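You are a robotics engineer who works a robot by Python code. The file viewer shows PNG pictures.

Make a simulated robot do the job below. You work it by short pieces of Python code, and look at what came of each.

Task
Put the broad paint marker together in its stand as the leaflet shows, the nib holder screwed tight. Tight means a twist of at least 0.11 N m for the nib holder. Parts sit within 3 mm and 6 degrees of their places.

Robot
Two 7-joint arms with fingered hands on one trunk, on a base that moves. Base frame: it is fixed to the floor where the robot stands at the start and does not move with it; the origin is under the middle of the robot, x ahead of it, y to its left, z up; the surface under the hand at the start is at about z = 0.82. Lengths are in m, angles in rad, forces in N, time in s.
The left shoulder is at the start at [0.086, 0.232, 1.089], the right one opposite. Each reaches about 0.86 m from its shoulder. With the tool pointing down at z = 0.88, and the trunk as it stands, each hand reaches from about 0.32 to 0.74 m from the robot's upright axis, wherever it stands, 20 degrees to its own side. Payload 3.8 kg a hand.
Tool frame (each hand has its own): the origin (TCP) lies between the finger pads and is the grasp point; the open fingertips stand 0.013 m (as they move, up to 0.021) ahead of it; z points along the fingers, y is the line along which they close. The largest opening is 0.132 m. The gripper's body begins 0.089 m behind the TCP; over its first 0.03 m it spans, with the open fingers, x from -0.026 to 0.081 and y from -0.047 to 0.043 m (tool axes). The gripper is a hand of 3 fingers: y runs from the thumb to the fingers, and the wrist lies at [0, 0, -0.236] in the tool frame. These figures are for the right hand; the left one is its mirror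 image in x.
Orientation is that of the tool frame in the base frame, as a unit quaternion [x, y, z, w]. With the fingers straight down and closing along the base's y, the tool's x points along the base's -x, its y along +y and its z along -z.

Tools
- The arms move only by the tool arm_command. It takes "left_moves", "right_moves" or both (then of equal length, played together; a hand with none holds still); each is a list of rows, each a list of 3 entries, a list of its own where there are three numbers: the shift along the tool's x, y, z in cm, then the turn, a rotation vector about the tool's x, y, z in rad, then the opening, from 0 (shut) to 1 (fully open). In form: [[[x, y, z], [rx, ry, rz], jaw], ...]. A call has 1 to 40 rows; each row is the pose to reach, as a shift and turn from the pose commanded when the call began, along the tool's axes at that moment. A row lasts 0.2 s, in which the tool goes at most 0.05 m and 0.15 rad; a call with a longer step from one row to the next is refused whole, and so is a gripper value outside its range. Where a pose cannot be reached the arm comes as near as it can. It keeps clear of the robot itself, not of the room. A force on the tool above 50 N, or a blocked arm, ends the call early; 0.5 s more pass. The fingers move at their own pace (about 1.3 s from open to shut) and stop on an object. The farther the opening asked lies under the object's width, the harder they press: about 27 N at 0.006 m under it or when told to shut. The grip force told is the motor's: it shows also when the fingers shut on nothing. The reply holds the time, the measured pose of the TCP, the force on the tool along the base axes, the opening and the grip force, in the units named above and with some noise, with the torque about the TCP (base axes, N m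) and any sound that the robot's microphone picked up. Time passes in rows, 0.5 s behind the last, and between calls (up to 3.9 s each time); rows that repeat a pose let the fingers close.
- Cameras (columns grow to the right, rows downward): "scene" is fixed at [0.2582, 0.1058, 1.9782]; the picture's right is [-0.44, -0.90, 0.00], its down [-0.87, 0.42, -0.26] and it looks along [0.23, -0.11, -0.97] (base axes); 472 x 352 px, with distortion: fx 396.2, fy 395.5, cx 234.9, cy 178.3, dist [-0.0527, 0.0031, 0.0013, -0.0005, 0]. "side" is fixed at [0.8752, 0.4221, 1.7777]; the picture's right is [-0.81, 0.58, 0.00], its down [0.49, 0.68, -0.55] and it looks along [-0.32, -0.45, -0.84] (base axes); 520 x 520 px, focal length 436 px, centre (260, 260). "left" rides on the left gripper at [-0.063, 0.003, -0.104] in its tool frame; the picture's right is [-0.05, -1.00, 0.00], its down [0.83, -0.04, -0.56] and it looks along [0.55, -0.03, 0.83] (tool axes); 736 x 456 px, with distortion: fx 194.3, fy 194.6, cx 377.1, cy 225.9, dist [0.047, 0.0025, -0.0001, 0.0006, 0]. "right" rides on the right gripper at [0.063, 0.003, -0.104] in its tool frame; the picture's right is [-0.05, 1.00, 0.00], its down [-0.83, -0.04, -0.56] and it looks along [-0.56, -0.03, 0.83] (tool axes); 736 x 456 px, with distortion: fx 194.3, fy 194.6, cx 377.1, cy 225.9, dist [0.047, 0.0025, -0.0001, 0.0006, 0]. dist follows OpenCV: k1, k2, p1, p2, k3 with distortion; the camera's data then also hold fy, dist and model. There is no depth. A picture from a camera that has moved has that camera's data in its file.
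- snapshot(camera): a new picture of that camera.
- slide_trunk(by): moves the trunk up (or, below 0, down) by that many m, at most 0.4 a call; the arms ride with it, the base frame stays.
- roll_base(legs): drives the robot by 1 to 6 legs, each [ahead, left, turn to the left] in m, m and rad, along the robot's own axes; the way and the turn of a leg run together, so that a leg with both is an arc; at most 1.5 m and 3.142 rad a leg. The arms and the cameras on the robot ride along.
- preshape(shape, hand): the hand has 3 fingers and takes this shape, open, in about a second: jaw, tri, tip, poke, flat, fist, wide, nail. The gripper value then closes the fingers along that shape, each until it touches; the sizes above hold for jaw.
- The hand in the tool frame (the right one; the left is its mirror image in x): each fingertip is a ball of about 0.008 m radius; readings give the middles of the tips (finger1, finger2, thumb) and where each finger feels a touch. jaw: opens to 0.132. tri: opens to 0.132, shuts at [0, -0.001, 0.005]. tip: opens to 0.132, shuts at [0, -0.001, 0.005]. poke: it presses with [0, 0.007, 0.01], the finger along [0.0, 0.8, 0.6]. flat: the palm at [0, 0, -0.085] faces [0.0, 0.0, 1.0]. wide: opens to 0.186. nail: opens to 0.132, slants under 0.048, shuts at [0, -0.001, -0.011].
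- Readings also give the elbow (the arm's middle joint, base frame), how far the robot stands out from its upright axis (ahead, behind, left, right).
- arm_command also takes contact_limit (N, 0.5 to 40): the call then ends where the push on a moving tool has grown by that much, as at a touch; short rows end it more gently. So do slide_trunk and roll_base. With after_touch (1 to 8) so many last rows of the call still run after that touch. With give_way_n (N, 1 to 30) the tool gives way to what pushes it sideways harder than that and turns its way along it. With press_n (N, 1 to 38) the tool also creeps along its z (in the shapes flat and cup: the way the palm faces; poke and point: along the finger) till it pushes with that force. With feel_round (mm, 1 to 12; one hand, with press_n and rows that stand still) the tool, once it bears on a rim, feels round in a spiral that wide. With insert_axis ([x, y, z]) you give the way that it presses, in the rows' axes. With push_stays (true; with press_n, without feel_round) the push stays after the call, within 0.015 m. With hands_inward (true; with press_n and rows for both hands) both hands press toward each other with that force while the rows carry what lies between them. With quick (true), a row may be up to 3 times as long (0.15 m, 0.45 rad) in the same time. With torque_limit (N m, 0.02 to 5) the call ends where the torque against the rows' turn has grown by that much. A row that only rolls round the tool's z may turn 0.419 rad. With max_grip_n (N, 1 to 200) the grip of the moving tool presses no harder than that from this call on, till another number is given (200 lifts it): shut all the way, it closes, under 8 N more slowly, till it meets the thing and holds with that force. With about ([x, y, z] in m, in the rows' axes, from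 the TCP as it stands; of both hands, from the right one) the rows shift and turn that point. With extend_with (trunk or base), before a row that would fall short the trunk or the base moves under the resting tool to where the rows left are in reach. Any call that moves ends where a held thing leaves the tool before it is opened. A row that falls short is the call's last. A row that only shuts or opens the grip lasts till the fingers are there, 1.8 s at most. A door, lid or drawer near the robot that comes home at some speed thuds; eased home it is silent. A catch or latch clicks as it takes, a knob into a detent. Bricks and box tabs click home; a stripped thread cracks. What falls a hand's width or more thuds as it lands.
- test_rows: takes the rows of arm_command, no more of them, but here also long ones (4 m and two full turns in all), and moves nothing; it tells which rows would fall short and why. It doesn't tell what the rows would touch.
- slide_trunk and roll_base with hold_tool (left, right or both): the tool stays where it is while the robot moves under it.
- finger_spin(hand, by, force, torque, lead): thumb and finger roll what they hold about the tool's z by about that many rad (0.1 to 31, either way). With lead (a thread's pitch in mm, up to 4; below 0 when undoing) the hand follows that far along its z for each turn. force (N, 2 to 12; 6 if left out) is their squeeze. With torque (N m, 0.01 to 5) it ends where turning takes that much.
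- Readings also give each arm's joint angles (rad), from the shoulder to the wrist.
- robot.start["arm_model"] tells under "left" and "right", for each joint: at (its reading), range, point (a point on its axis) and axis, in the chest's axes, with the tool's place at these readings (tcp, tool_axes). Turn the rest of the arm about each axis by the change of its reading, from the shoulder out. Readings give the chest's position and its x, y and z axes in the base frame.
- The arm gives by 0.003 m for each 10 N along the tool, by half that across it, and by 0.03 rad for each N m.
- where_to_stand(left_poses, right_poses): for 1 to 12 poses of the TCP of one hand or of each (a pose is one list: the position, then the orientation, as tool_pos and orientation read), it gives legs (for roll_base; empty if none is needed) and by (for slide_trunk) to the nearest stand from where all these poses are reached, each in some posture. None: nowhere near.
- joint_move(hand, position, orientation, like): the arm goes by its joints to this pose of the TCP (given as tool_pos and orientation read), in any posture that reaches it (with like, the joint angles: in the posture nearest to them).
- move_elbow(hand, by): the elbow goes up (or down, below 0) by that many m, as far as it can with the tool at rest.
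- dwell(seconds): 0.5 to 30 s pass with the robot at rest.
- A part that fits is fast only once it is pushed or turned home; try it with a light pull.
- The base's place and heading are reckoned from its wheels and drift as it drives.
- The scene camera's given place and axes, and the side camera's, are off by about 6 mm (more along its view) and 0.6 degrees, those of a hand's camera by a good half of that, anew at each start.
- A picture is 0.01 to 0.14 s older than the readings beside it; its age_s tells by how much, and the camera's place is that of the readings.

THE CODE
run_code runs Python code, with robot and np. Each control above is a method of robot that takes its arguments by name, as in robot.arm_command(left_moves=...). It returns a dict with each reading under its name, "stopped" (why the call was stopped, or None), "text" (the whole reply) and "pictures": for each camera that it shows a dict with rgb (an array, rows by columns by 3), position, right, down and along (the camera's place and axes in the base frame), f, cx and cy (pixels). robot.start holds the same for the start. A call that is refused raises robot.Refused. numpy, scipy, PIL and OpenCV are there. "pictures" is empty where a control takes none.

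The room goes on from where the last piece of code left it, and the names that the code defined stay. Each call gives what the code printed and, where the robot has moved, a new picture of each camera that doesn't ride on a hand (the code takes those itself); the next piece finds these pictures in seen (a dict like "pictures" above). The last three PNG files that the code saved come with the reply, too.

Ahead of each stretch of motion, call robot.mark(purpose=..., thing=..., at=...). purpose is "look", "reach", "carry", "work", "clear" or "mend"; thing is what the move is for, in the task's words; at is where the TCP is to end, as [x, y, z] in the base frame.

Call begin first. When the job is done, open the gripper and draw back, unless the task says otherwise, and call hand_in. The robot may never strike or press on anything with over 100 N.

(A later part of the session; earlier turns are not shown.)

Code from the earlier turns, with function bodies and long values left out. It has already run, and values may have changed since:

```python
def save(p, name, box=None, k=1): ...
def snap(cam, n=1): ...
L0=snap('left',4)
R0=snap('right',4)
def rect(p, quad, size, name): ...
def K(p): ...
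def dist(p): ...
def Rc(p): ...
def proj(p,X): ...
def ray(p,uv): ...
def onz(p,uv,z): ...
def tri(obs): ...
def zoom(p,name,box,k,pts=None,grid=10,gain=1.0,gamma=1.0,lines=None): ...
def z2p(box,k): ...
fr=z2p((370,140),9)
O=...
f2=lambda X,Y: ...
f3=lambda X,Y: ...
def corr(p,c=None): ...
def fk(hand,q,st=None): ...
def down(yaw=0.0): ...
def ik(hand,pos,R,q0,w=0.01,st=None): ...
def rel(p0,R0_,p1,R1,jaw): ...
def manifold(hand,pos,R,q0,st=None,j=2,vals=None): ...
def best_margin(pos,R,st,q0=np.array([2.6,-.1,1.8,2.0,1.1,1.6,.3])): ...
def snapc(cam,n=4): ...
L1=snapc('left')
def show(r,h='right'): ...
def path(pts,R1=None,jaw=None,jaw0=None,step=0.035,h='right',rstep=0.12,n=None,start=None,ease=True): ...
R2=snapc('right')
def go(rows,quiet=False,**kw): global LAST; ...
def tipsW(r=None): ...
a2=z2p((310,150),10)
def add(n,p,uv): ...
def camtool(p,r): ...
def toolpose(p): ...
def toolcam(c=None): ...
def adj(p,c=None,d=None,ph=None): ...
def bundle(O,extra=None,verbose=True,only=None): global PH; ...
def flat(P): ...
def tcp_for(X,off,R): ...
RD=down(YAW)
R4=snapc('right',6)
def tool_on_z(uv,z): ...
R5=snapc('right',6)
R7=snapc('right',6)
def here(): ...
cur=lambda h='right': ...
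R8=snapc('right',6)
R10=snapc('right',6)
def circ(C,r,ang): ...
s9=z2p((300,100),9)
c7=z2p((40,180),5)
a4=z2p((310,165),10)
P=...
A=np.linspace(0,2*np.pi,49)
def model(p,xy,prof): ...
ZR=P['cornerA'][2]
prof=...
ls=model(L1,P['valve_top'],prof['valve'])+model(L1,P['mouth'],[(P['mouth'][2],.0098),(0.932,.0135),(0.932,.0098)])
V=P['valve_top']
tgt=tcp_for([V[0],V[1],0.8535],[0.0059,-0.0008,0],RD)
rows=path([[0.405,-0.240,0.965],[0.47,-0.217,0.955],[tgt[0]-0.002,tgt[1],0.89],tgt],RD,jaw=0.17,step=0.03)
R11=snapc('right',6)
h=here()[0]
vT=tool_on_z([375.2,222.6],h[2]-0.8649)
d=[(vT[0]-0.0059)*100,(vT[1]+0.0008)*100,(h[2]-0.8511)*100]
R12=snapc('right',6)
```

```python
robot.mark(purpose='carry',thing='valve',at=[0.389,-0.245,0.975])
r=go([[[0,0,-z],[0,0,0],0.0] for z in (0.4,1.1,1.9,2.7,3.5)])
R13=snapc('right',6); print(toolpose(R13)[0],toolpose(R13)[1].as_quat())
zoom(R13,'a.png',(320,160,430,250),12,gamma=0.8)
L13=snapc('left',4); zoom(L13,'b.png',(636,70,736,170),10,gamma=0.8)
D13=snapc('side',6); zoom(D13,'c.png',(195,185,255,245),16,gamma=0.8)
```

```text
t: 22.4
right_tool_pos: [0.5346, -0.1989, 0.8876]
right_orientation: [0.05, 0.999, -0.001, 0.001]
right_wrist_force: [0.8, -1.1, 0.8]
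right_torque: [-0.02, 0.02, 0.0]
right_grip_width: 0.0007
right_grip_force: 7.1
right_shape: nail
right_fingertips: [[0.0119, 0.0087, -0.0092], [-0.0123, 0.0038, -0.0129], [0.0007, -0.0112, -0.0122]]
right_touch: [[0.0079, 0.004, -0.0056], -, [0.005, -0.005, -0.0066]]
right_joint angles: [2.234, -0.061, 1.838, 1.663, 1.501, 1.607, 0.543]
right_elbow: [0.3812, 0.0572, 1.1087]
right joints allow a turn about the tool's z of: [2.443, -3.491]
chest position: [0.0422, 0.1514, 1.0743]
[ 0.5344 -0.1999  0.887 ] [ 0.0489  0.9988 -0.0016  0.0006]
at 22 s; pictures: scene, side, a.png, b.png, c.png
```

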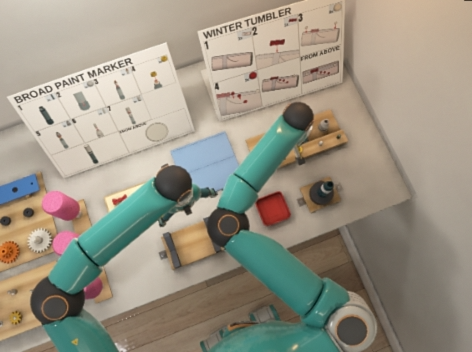

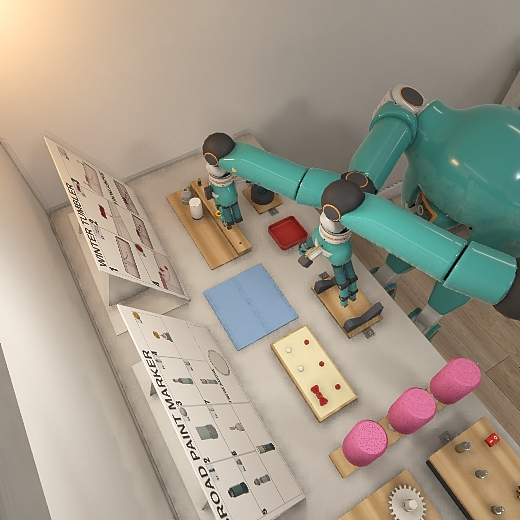

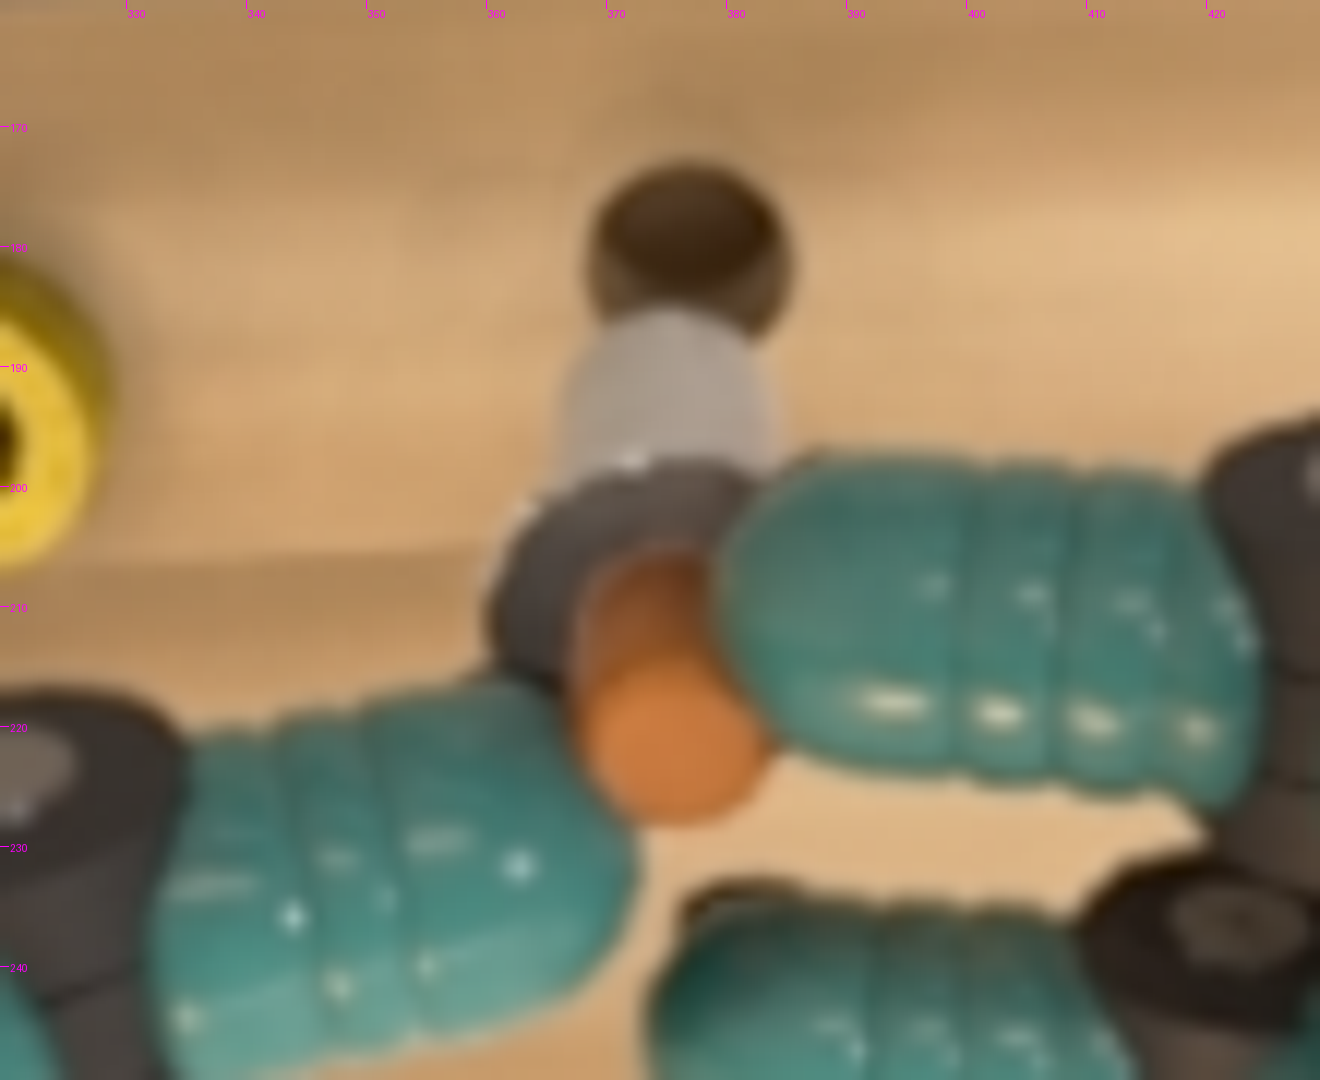

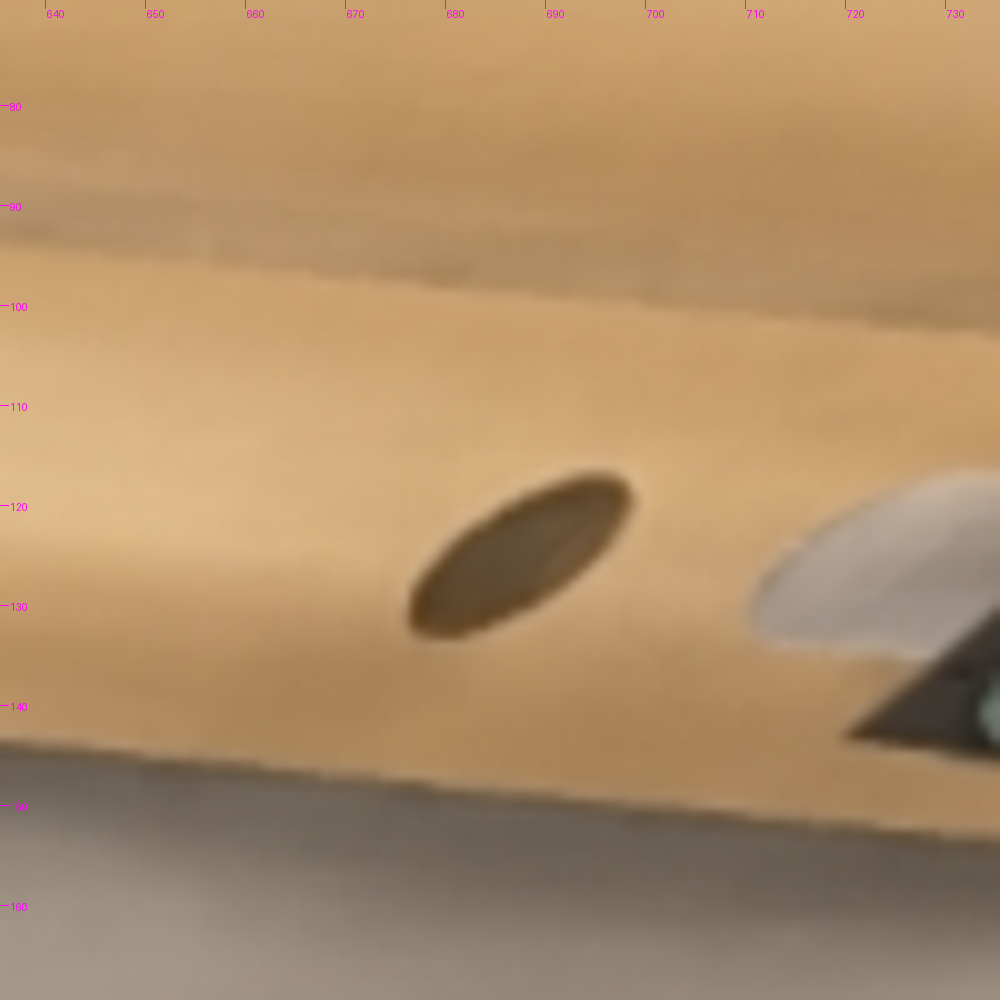

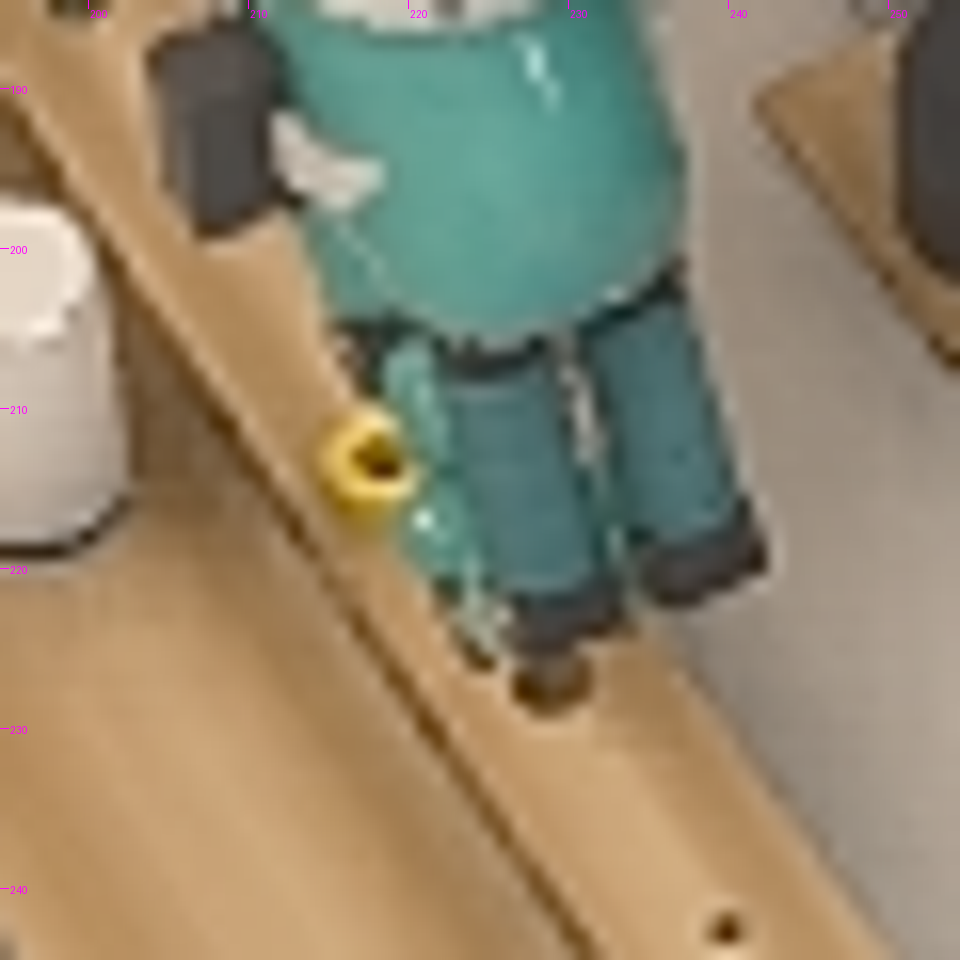

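```python
def circ3(C,ax,r,ang=A):
    ax=np.array(ax,float); ax/=np.linalg.norm(ax); e1=np.cross([0,1,0],ax); e1/=np.linalg.norm(e1); e2=np.cross(ax,e1)
    return np.array(C)+r*(np.outer(np.cos(ang),e1)+np.outer(np.sin(ang),e2))
def tmodel(top,ax,prof,cam=None,T=None):
    ax=np.array(ax,float); ax/=np.linalg.norm(ax); out=[]
    for s,r_ in prof:
        X=circ3(np.array(top)+ax*s,ax,r_)
        if T is not None: X=T[0]+T[1].apply(X)
        out.append(proj(cam if cam is not None else toolcam(),X))
    return out
T13=here()
print('hole',onz(corr(R13),[376.9,181.6],ZR),onz(corr(L13),[687.5,125],ZR))
vt=tool_on_z([375.7,221.3],-0.0126); print(vt)
vp=[(0,.0045),(0.0111,.0045),(0.0111,.0096),(0.035,.0068)]
zoom(R13,'a.png',(340,165,410,240),16,gamma=0.8,lines=tmodel(vt,[0,0,1],vp))
zoom(L13,'b.png',(666,100,736,150),16,gamma=0.8,lines=tmodel(vt,[0,0,1],vp,corr(L13),T13)+[proj(corr(L13),circ([V[0],V[1],ZR],0.0072,A))])
```

```text
hole [ 0.5267 -0.1991  0.8408] [ 0.5281 -0.1989  0.8408]
[ 0.0066 -0.0007 -0.0126]
at 22 s; pictures: a.png, b.png
```

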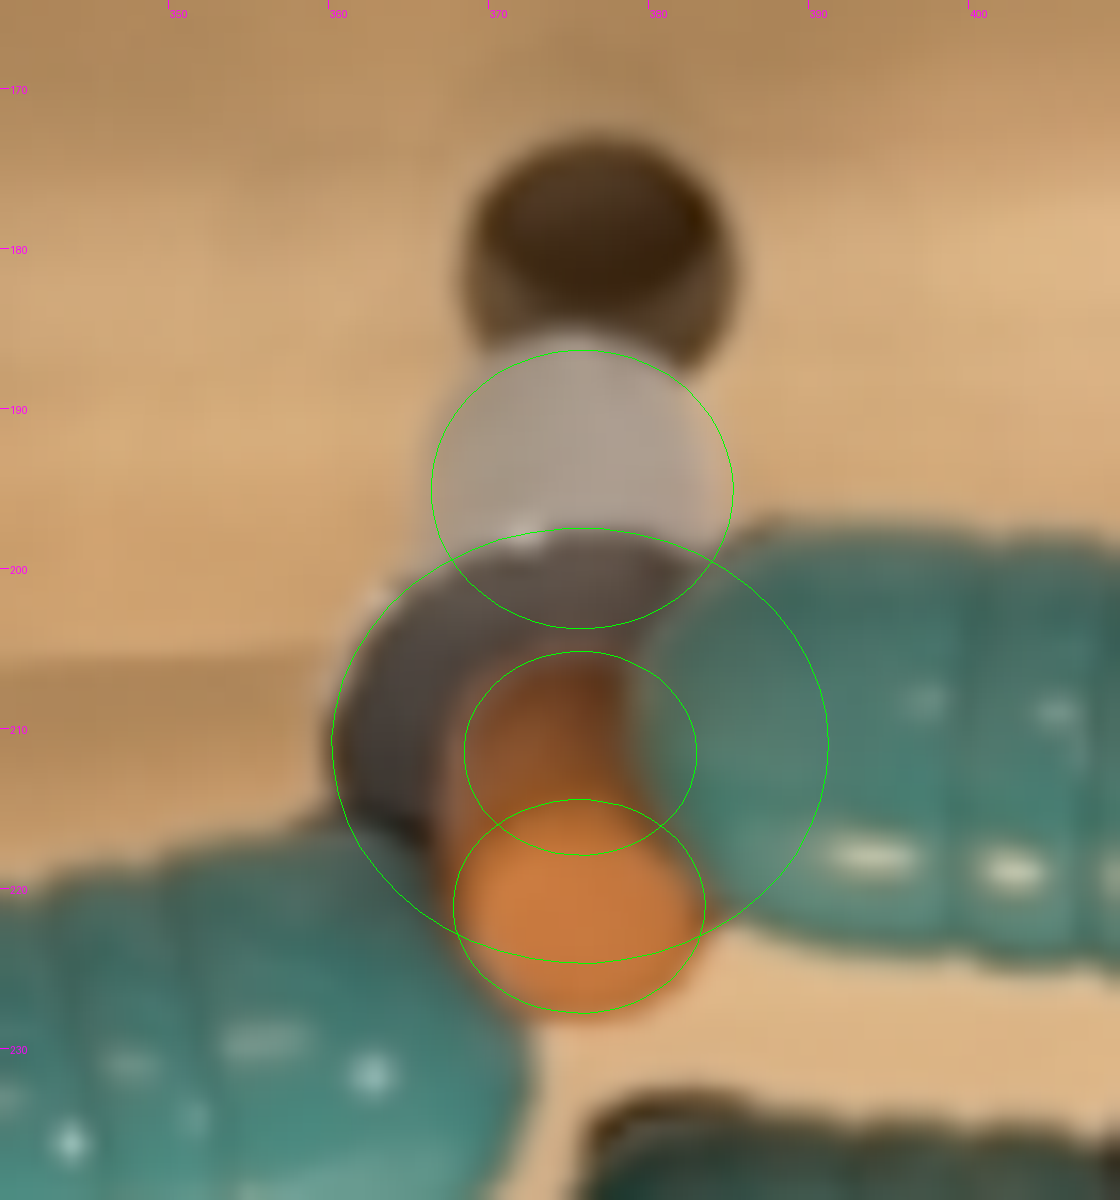

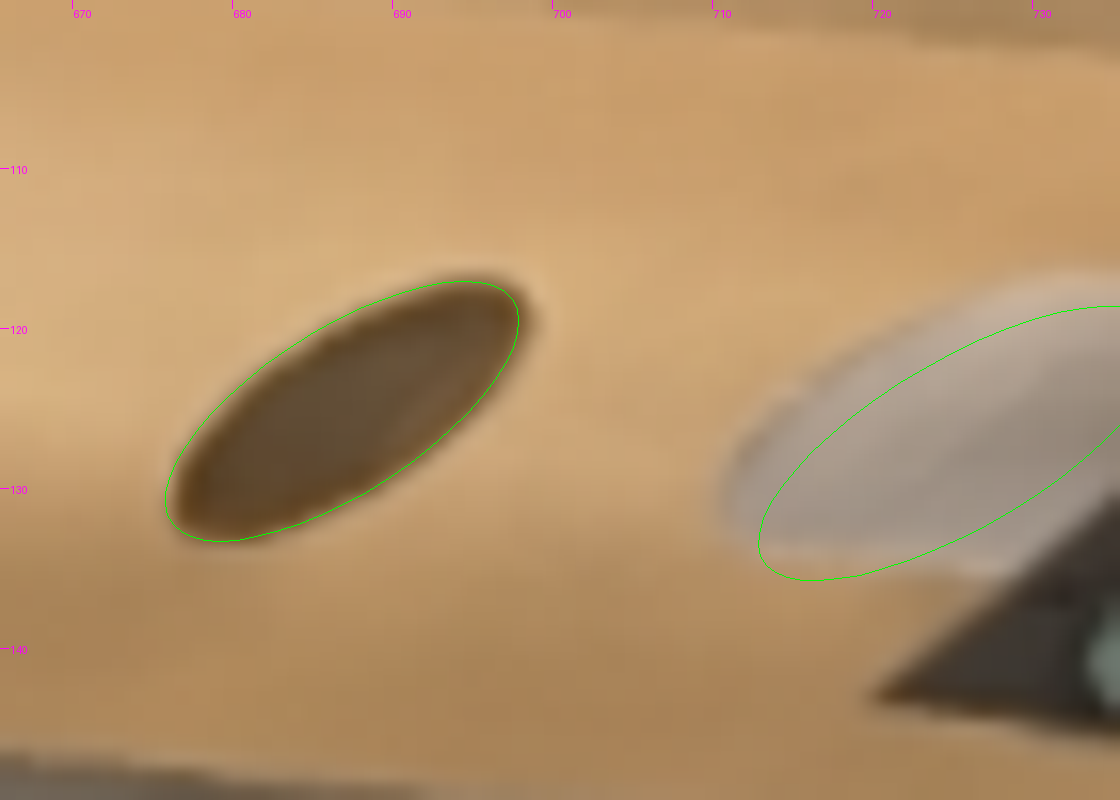

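```python
M=P['mouth'].copy(); vb=np.array([0.0061,-0.001,0.025])
tgt=tcp_for([M[0],M[1],M[2]+0.011],vb,RD); print(tgt)
rows=path([[0.515,-0.205,0.94],[0.44,-0.229,0.997],[0.398,-0.242,0.995],tgt],RD,jaw=0.0,step=0.03)
r=go(rows)
R14=snapc('right',6); T14=here(); print(toolpose(R14)[0],toolpose(R14)[1].as_quat())
bp=[(M[2],.0076),(M[2],.0098),(0.932,.0135)]
zoom(R14,'a.png',(335,150,415,240),14,gamma=0.7,lines=model(R14,M,bp))
zoom(R14,'b.png',(335,150,415,240),14,gamma=0.7)
```

```text
[ 0.3887 -0.2451  0.9818]
t: 24.8
right_tool_pos: [0.3894, -0.2456, 0.98]
right_orientation: [0.05, 0.999, 0.001, -0.002]
right_wrist_force: [-0.2, -0.3, 0.0]
right_torque: [-0.03, -0.01, -0.03]
right_grip_width: 0.0007
right_grip_force: 6.9
right_shape: nail
right_fingertips: [[0.0119, 0.0087, -0.0092], [-0.0123, 0.0038, -0.0129], [0.0007, -0.0112, -0.0122]]
right_touch: [[0.0088, 0.0034, -0.0065], -, [0.005, -0.0055, -0.0068]]
right_joint angles: [2.402, 0.009, 1.676, 2.079, 1.229, 1.674, 0.066]
right_elbow: [0.3721, 0.0498, 1.1774]
right joints allow a turn about the tool's z of: [2.967, -3.316]
chest position: [0.0418, 0.1512, 1.0756]
[ 0.39  -0.246  0.98 ] [ 0.0511  0.9987  0.0001 -0.0009]
at 25 s; pictures: scene, side, a.png, b.png
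```

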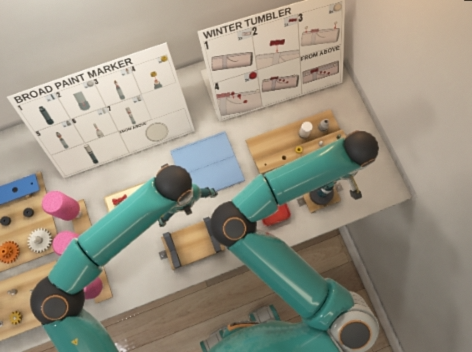

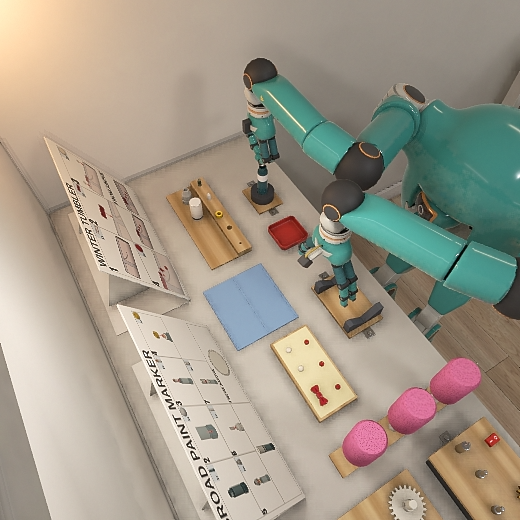

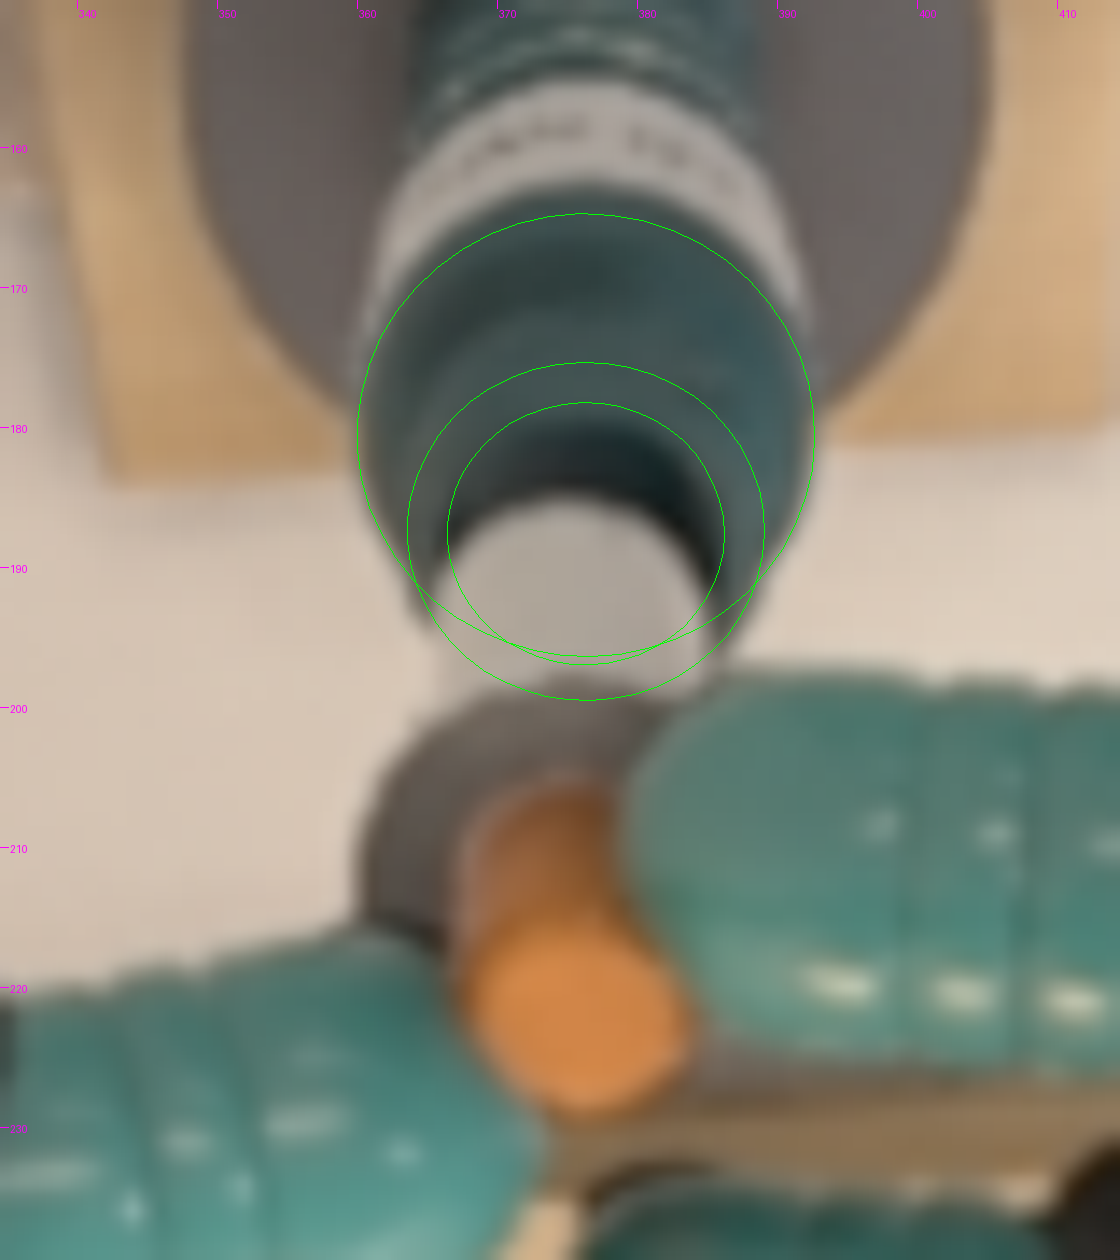

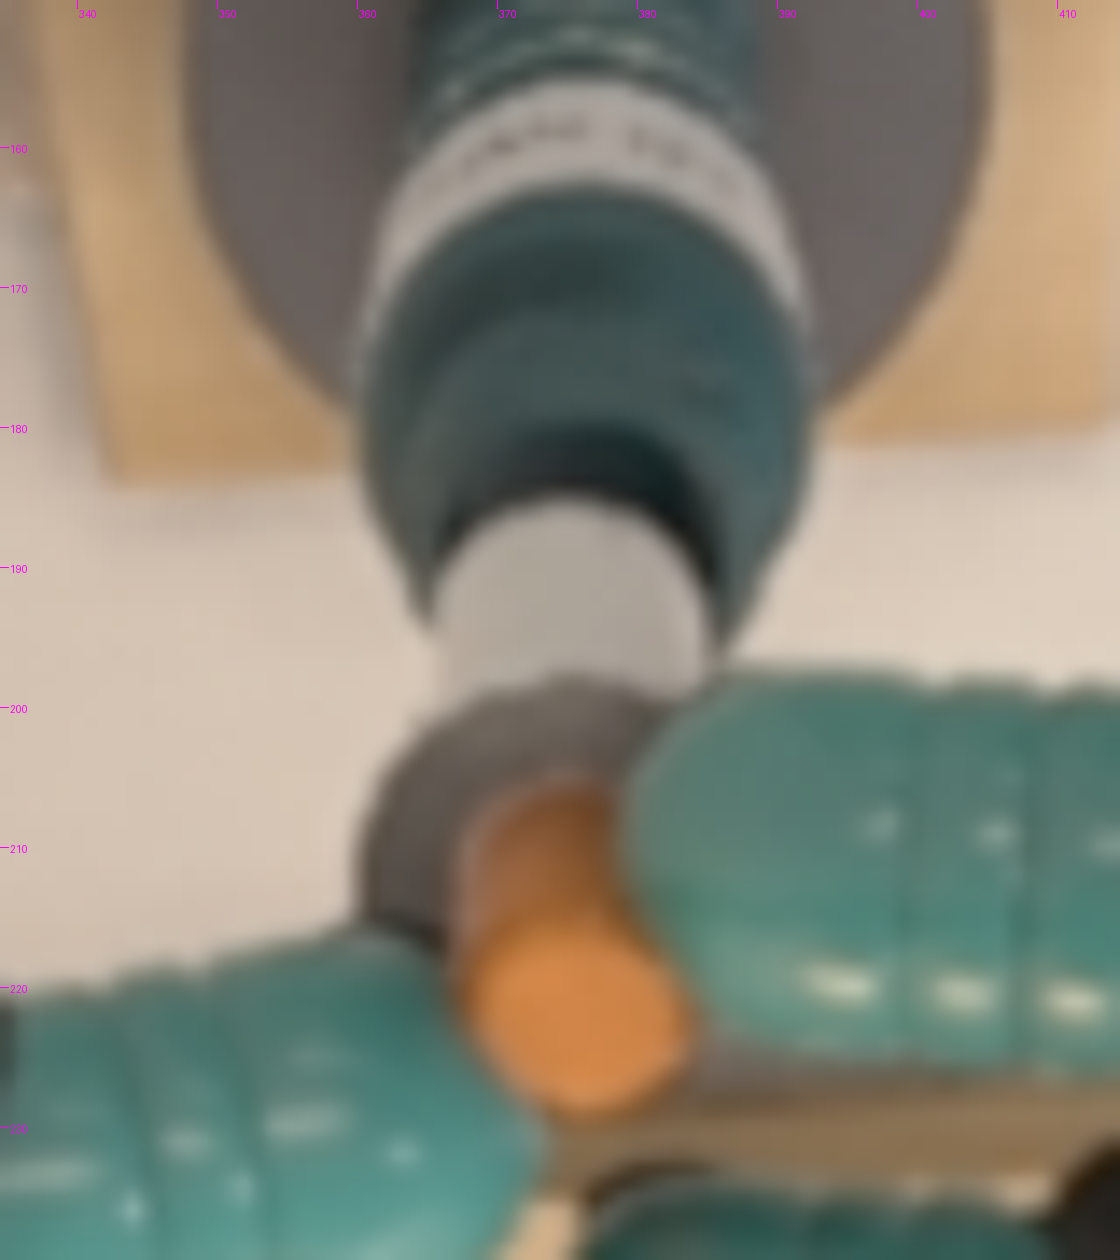

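```python
mT=tool_on_z([376.2,188.6],T14[0][2]-M[2]); vB=tool_on_z([375.0,193.9],0.025); print(mT,vB)
dx,dy=(mT-vB)[:2]*100
robot.mark(purpose='carry',thing='valve',at=[0.389,-0.245,0.946])
r=go([[[dx,dy,z],[0,0,0],0.0] for z in (0.3,0.6,0.8,1.0,1.2,1.6,2.0,2.4,2.8,3.1,3.3,3.5,3.7)],contact_limit=2.5)
R15=snapc('right',6); print(here()[0])
zoom(R15,'b.png',(335,160,415,240),14,gamma=0.7)
```

```text
[ 0.0068 -0.0004  0.0342] [ 0.0066 -0.0013  0.025 ]
t: 28.1
right_tool_pos: [0.3898, -0.2429, 0.9463]
right_orientation: [0.05, 0.999, 0.0, -0.003]
right_wrist_force: [0.1, 0.4, -0.6]
right_torque: [0.03, -0.03, -0.02]
right_grip_width: 0.0013
right_grip_force: 7.1
right_shape: nail
right_fingertips: [[0.0119, 0.0087, -0.0092], [-0.0123, 0.0038, -0.0129], [0.0001, -0.0121, -0.0113]]
right_touch: [[0.0071, 0.003, -0.0057], -, [0.0049, -0.0055, -0.0073]]
right_joint angles: [2.363, -0.016, 1.737, 2.122, 1.3, 1.627, 0.056]
right_elbow: [0.3746, 0.0534, 1.1594]
right joints allow a turn about the tool's z of: [2.967, -3.316]
chest position: [0.0417, 0.1512, 1.0755]
heard: snap
stopped in row 13 (right hand): the force on the tool changed by as much as was asked; the commanded pose now lies on the row's line, as far along as the tool got
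STOPPED stopped in row 13 (right hand): the force on the tool changed by as much as was asked; the commanded pose now lies on the row's line, as far along as the tool got
[ 0.3899 -0.2429  0.9462]
at 28 s; pictures: scene, side, b.png
```

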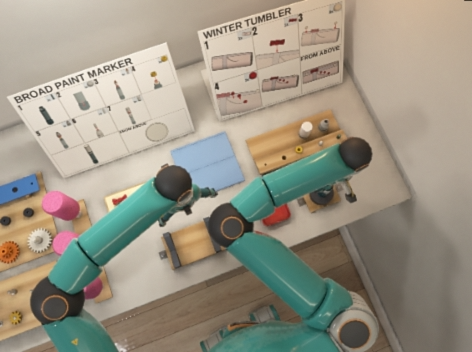

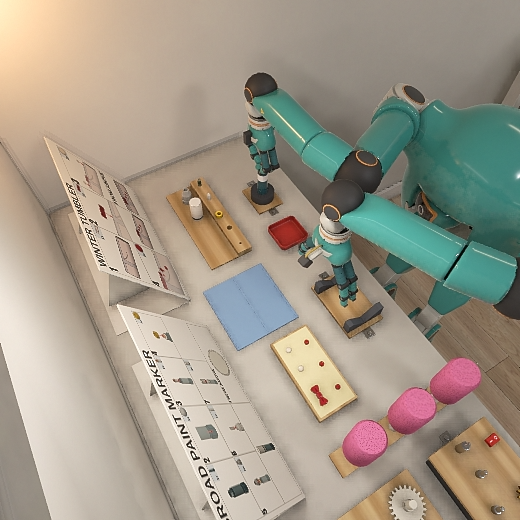

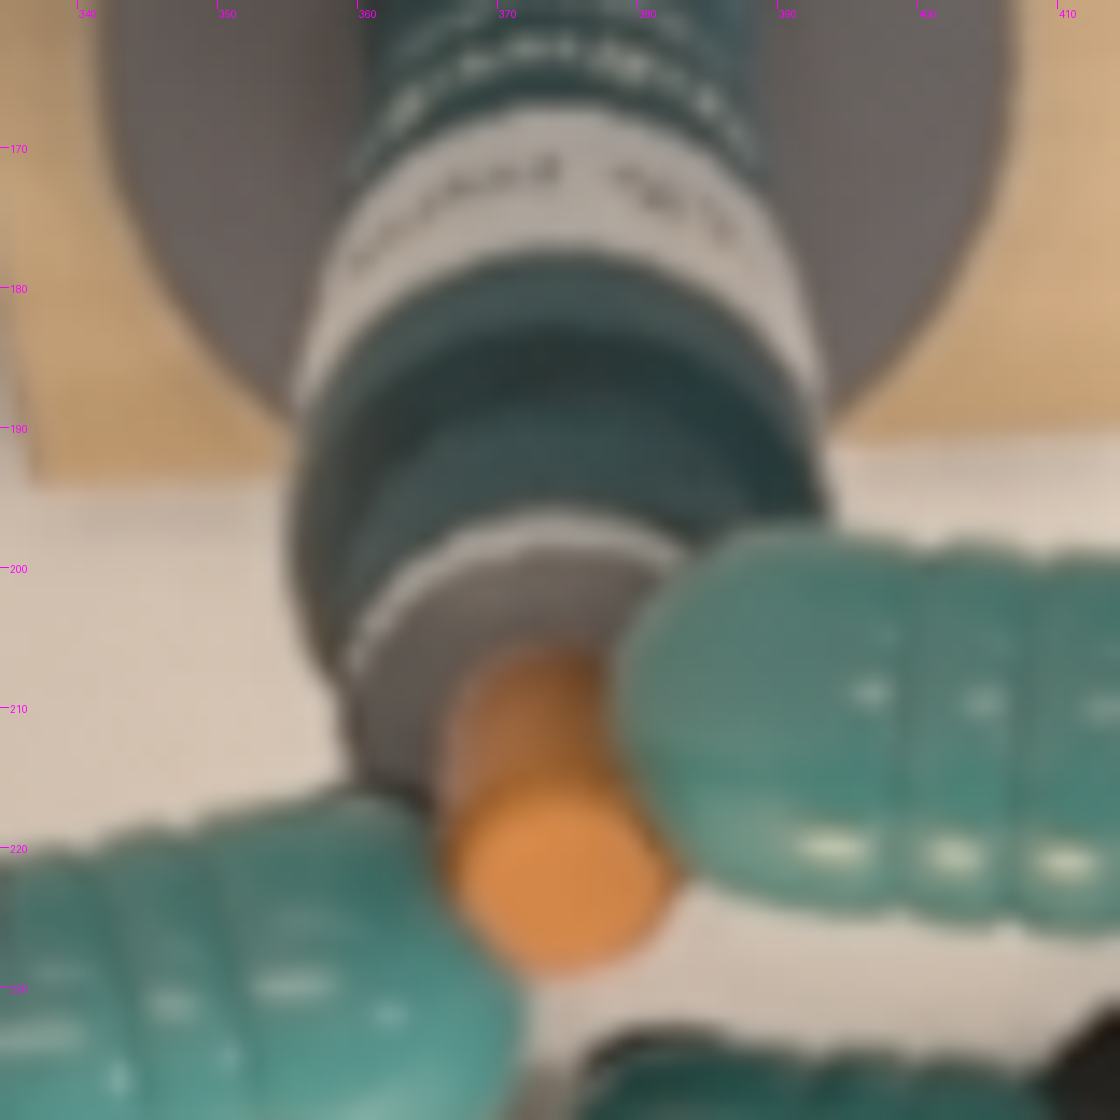

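```python
robot.mark(purpose='work',thing='valve',at=[0.389,-0.244,0.945])
r=go([[[0,0,0],[0,0,0],0.0]]*5,press_n=6)
R16=snapc('right',6); print(here()[0])
zoom(R16,'b.png',(335,160,415,240),14,gamma=0.7)
```

```text
t: 29.3
right_tool_pos: [0.39, -0.2432, 0.945]
right_orientation: [0.05, 0.999, -0.001, 0.0]
right_wrist_force: [0.4, -1.2, 7.6]
right_mean force: [0.04, -0.65, 3.91]
right_torque: [-0.01, 0.01, 0.0]
right_grip_width: 0.0021
right_grip_force: 7.3
right_shape: nail
right_fingertips: [[0.012, 0.0087, -0.0112], [-0.0123, 0.0038, -0.0129], [0.0001, -0.0121, -0.0113]]
right_touch: [[0.0078, 0.0045, -0.0059], -, [0.0041, -0.0057, -0.0059]]
right_joint angles: [2.358, -0.019, 1.74, 2.124, 1.307, 1.625, 0.058]
right_elbow: [0.3769, 0.0568, 1.1572]
right joints allow a turn about the tool's z of: [2.967, -3.316]
chest position: [0.0414, 0.1514, 1.0756]
[ 0.3893 -0.2427  0.9447]
at 29 s; pictures: scene, side, b.png
```

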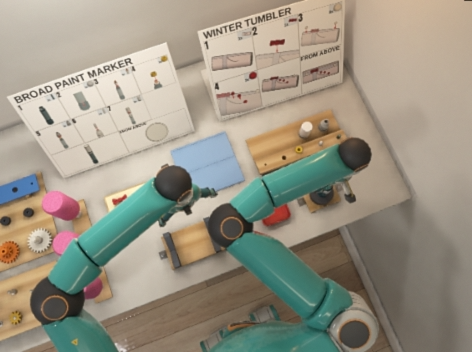

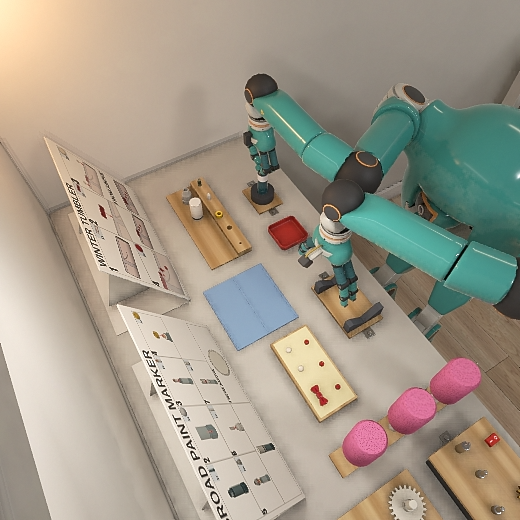

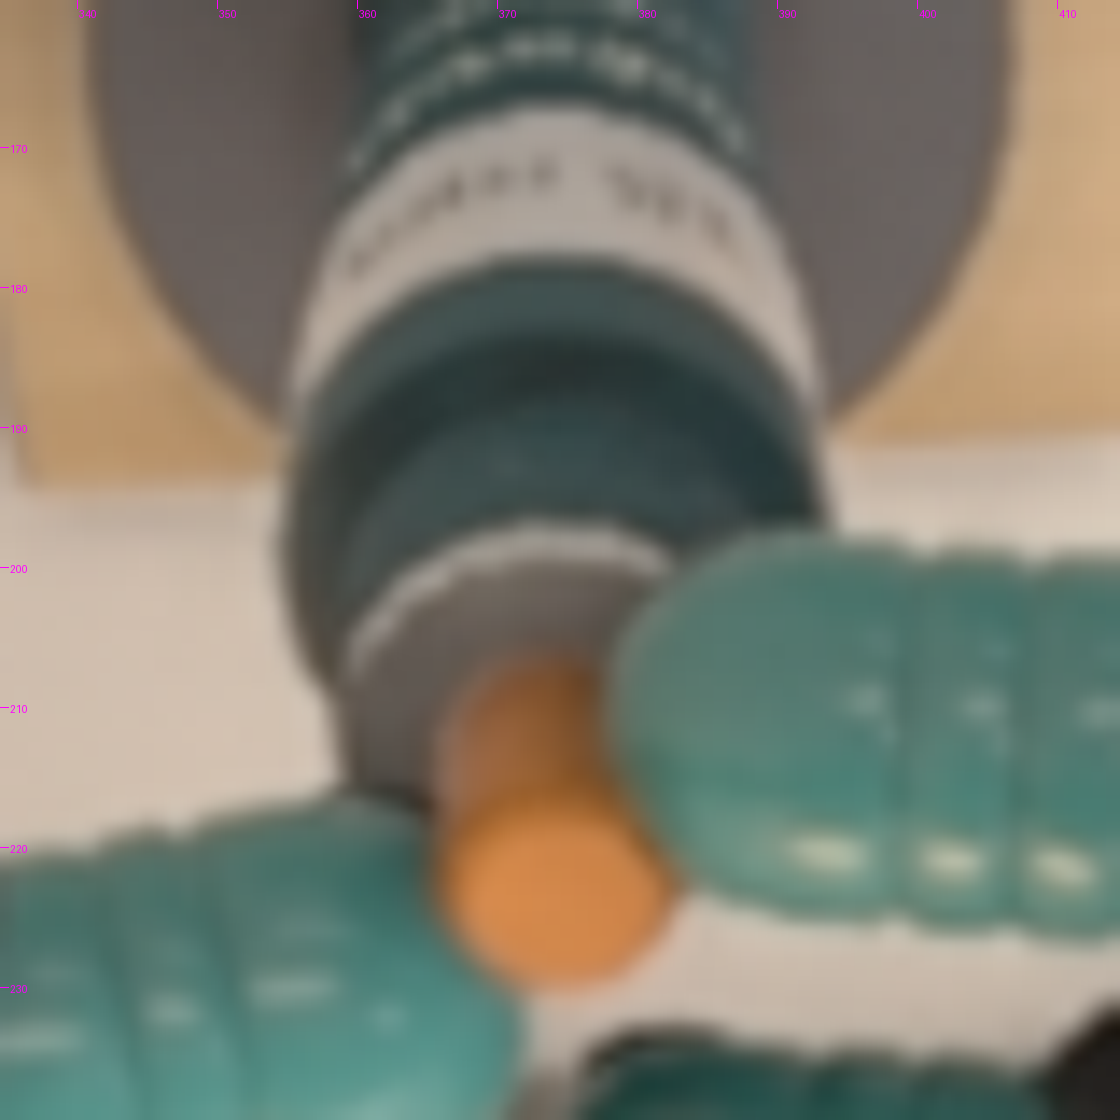

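```python
def tool_on_x(uv,x):
    c=toolcam(); d=ray(c,uv); return c['position']+d*(x-c['position'][0])/d[0]
for n,uv,x in (('th distal',(302,226),0.010),('th mid',(236,267),0.013),('f1 distal',(451.5,200),0.021),('f1 mid',(528,231),0.024)):
    print(n,tool_on_x(uv,x),tool_on_x(uv,x-0.003))
G=P['ring_top']; tg=tcp_for([G[0],G[1],0.8375],[0,0.0018,0],RD)
for n in ('nib_top','cap_top','holder_top'): print(n,RD.inv().apply(P[n]-tg))
```

```text
th distal [ 0.01   -0.0399 -0.0195] [ 0.007  -0.0422 -0.0148]
th mid [ 0.013  -0.054  -0.0513] [ 0.01   -0.0573 -0.0482]
f1 distal [ 0.021   0.0377 -0.0189] [ 0.018  0.04  -0.013]
f1 mid [ 0.024   0.0525 -0.0508] [ 0.021   0.0561 -0.0468]
nib_top [ 0.0034 -0.0677 -0.0234]
cap_top [-0.0477 -0.0378 -0.0506]
holder_top [-0.0474 -0.104  -0.0349]
at 29 s; pictures: none, as the robot has not moved
```

```python
robot.mark(purpose='clear',thing='valve',at=[0.389,-0.244,0.97])
r=go([[[0,0,-0.15],[0,0,0],0.23],[[0,0,-0.4],[0,0,0],0.23],[[0,0,-1.4],[0,0,0],0.23],[[0,0,-2.3],[0,0,0],0.23]],quiet=True)
R17=snapc('right',6); T17=here(); print(T17[0])
zoom(R17,'a.png',(335,150,415,230),14,gamma=0.7)
tgt=tcp_for([G[0],G[1],0.8425],[0,0.0018,0],RD)
robot.mark(purpose='reach',thing='yellow ring',at=[float(tgt[0]),float(tgt[1]),0.8375])
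rows=path([[0.45,-0.247,0.965],[tgt[0]-0.008,tgt[1],0.91],[tgt[0],tgt[1],0.865],tgt],RD,jaw=0.23,step=0.03)
r=go(rows)
R18=snapc('right',6); print(here()[0],tgt)
prof['ring']=[(0.8508,.0097),(0.8508,.005),(ZR,.0097)]
zoom(R18,'b.png',(320,180,430,270),12,gamma=0.8,lines=model(R18,G,prof['ring']))
save(R18,'r.png',k=2)
```

```text
[ 0.3895 -0.2429  0.9658]
t: 33.5
right_tool_pos: [0.5283, -0.2515, 0.8406]
right_orientation: [0.05, 0.999, 0.0, -0.001]
right_wrist_force: [-0.2, 0.3, -0.5]
right_torque: [0.01, 0.01, -0.02]
right_grip_width: 0.0296
right_grip_force: 0.1
right_shape: nail
right_fingertips: [[0.0118, 0.0226, -0.0107], [-0.0128, 0.0225, -0.0113], [0.0002, -0.0232, -0.0115]]
right_joint angles: [2.14, 0.052, 1.887, 1.62, 1.557, 1.536, 0.454]
right_elbow: [0.397, 0.0176, 1.0885]
right joints allow a turn about the tool's z of: [2.443, -3.491]
chest position: [0.042, 0.1507, 1.0745]
[ 0.5288 -0.2523  0.8409] [ 0.5281 -0.2507  0.8425]
at 33 s; pictures: scene, side, a.png, b.png, r.png
```

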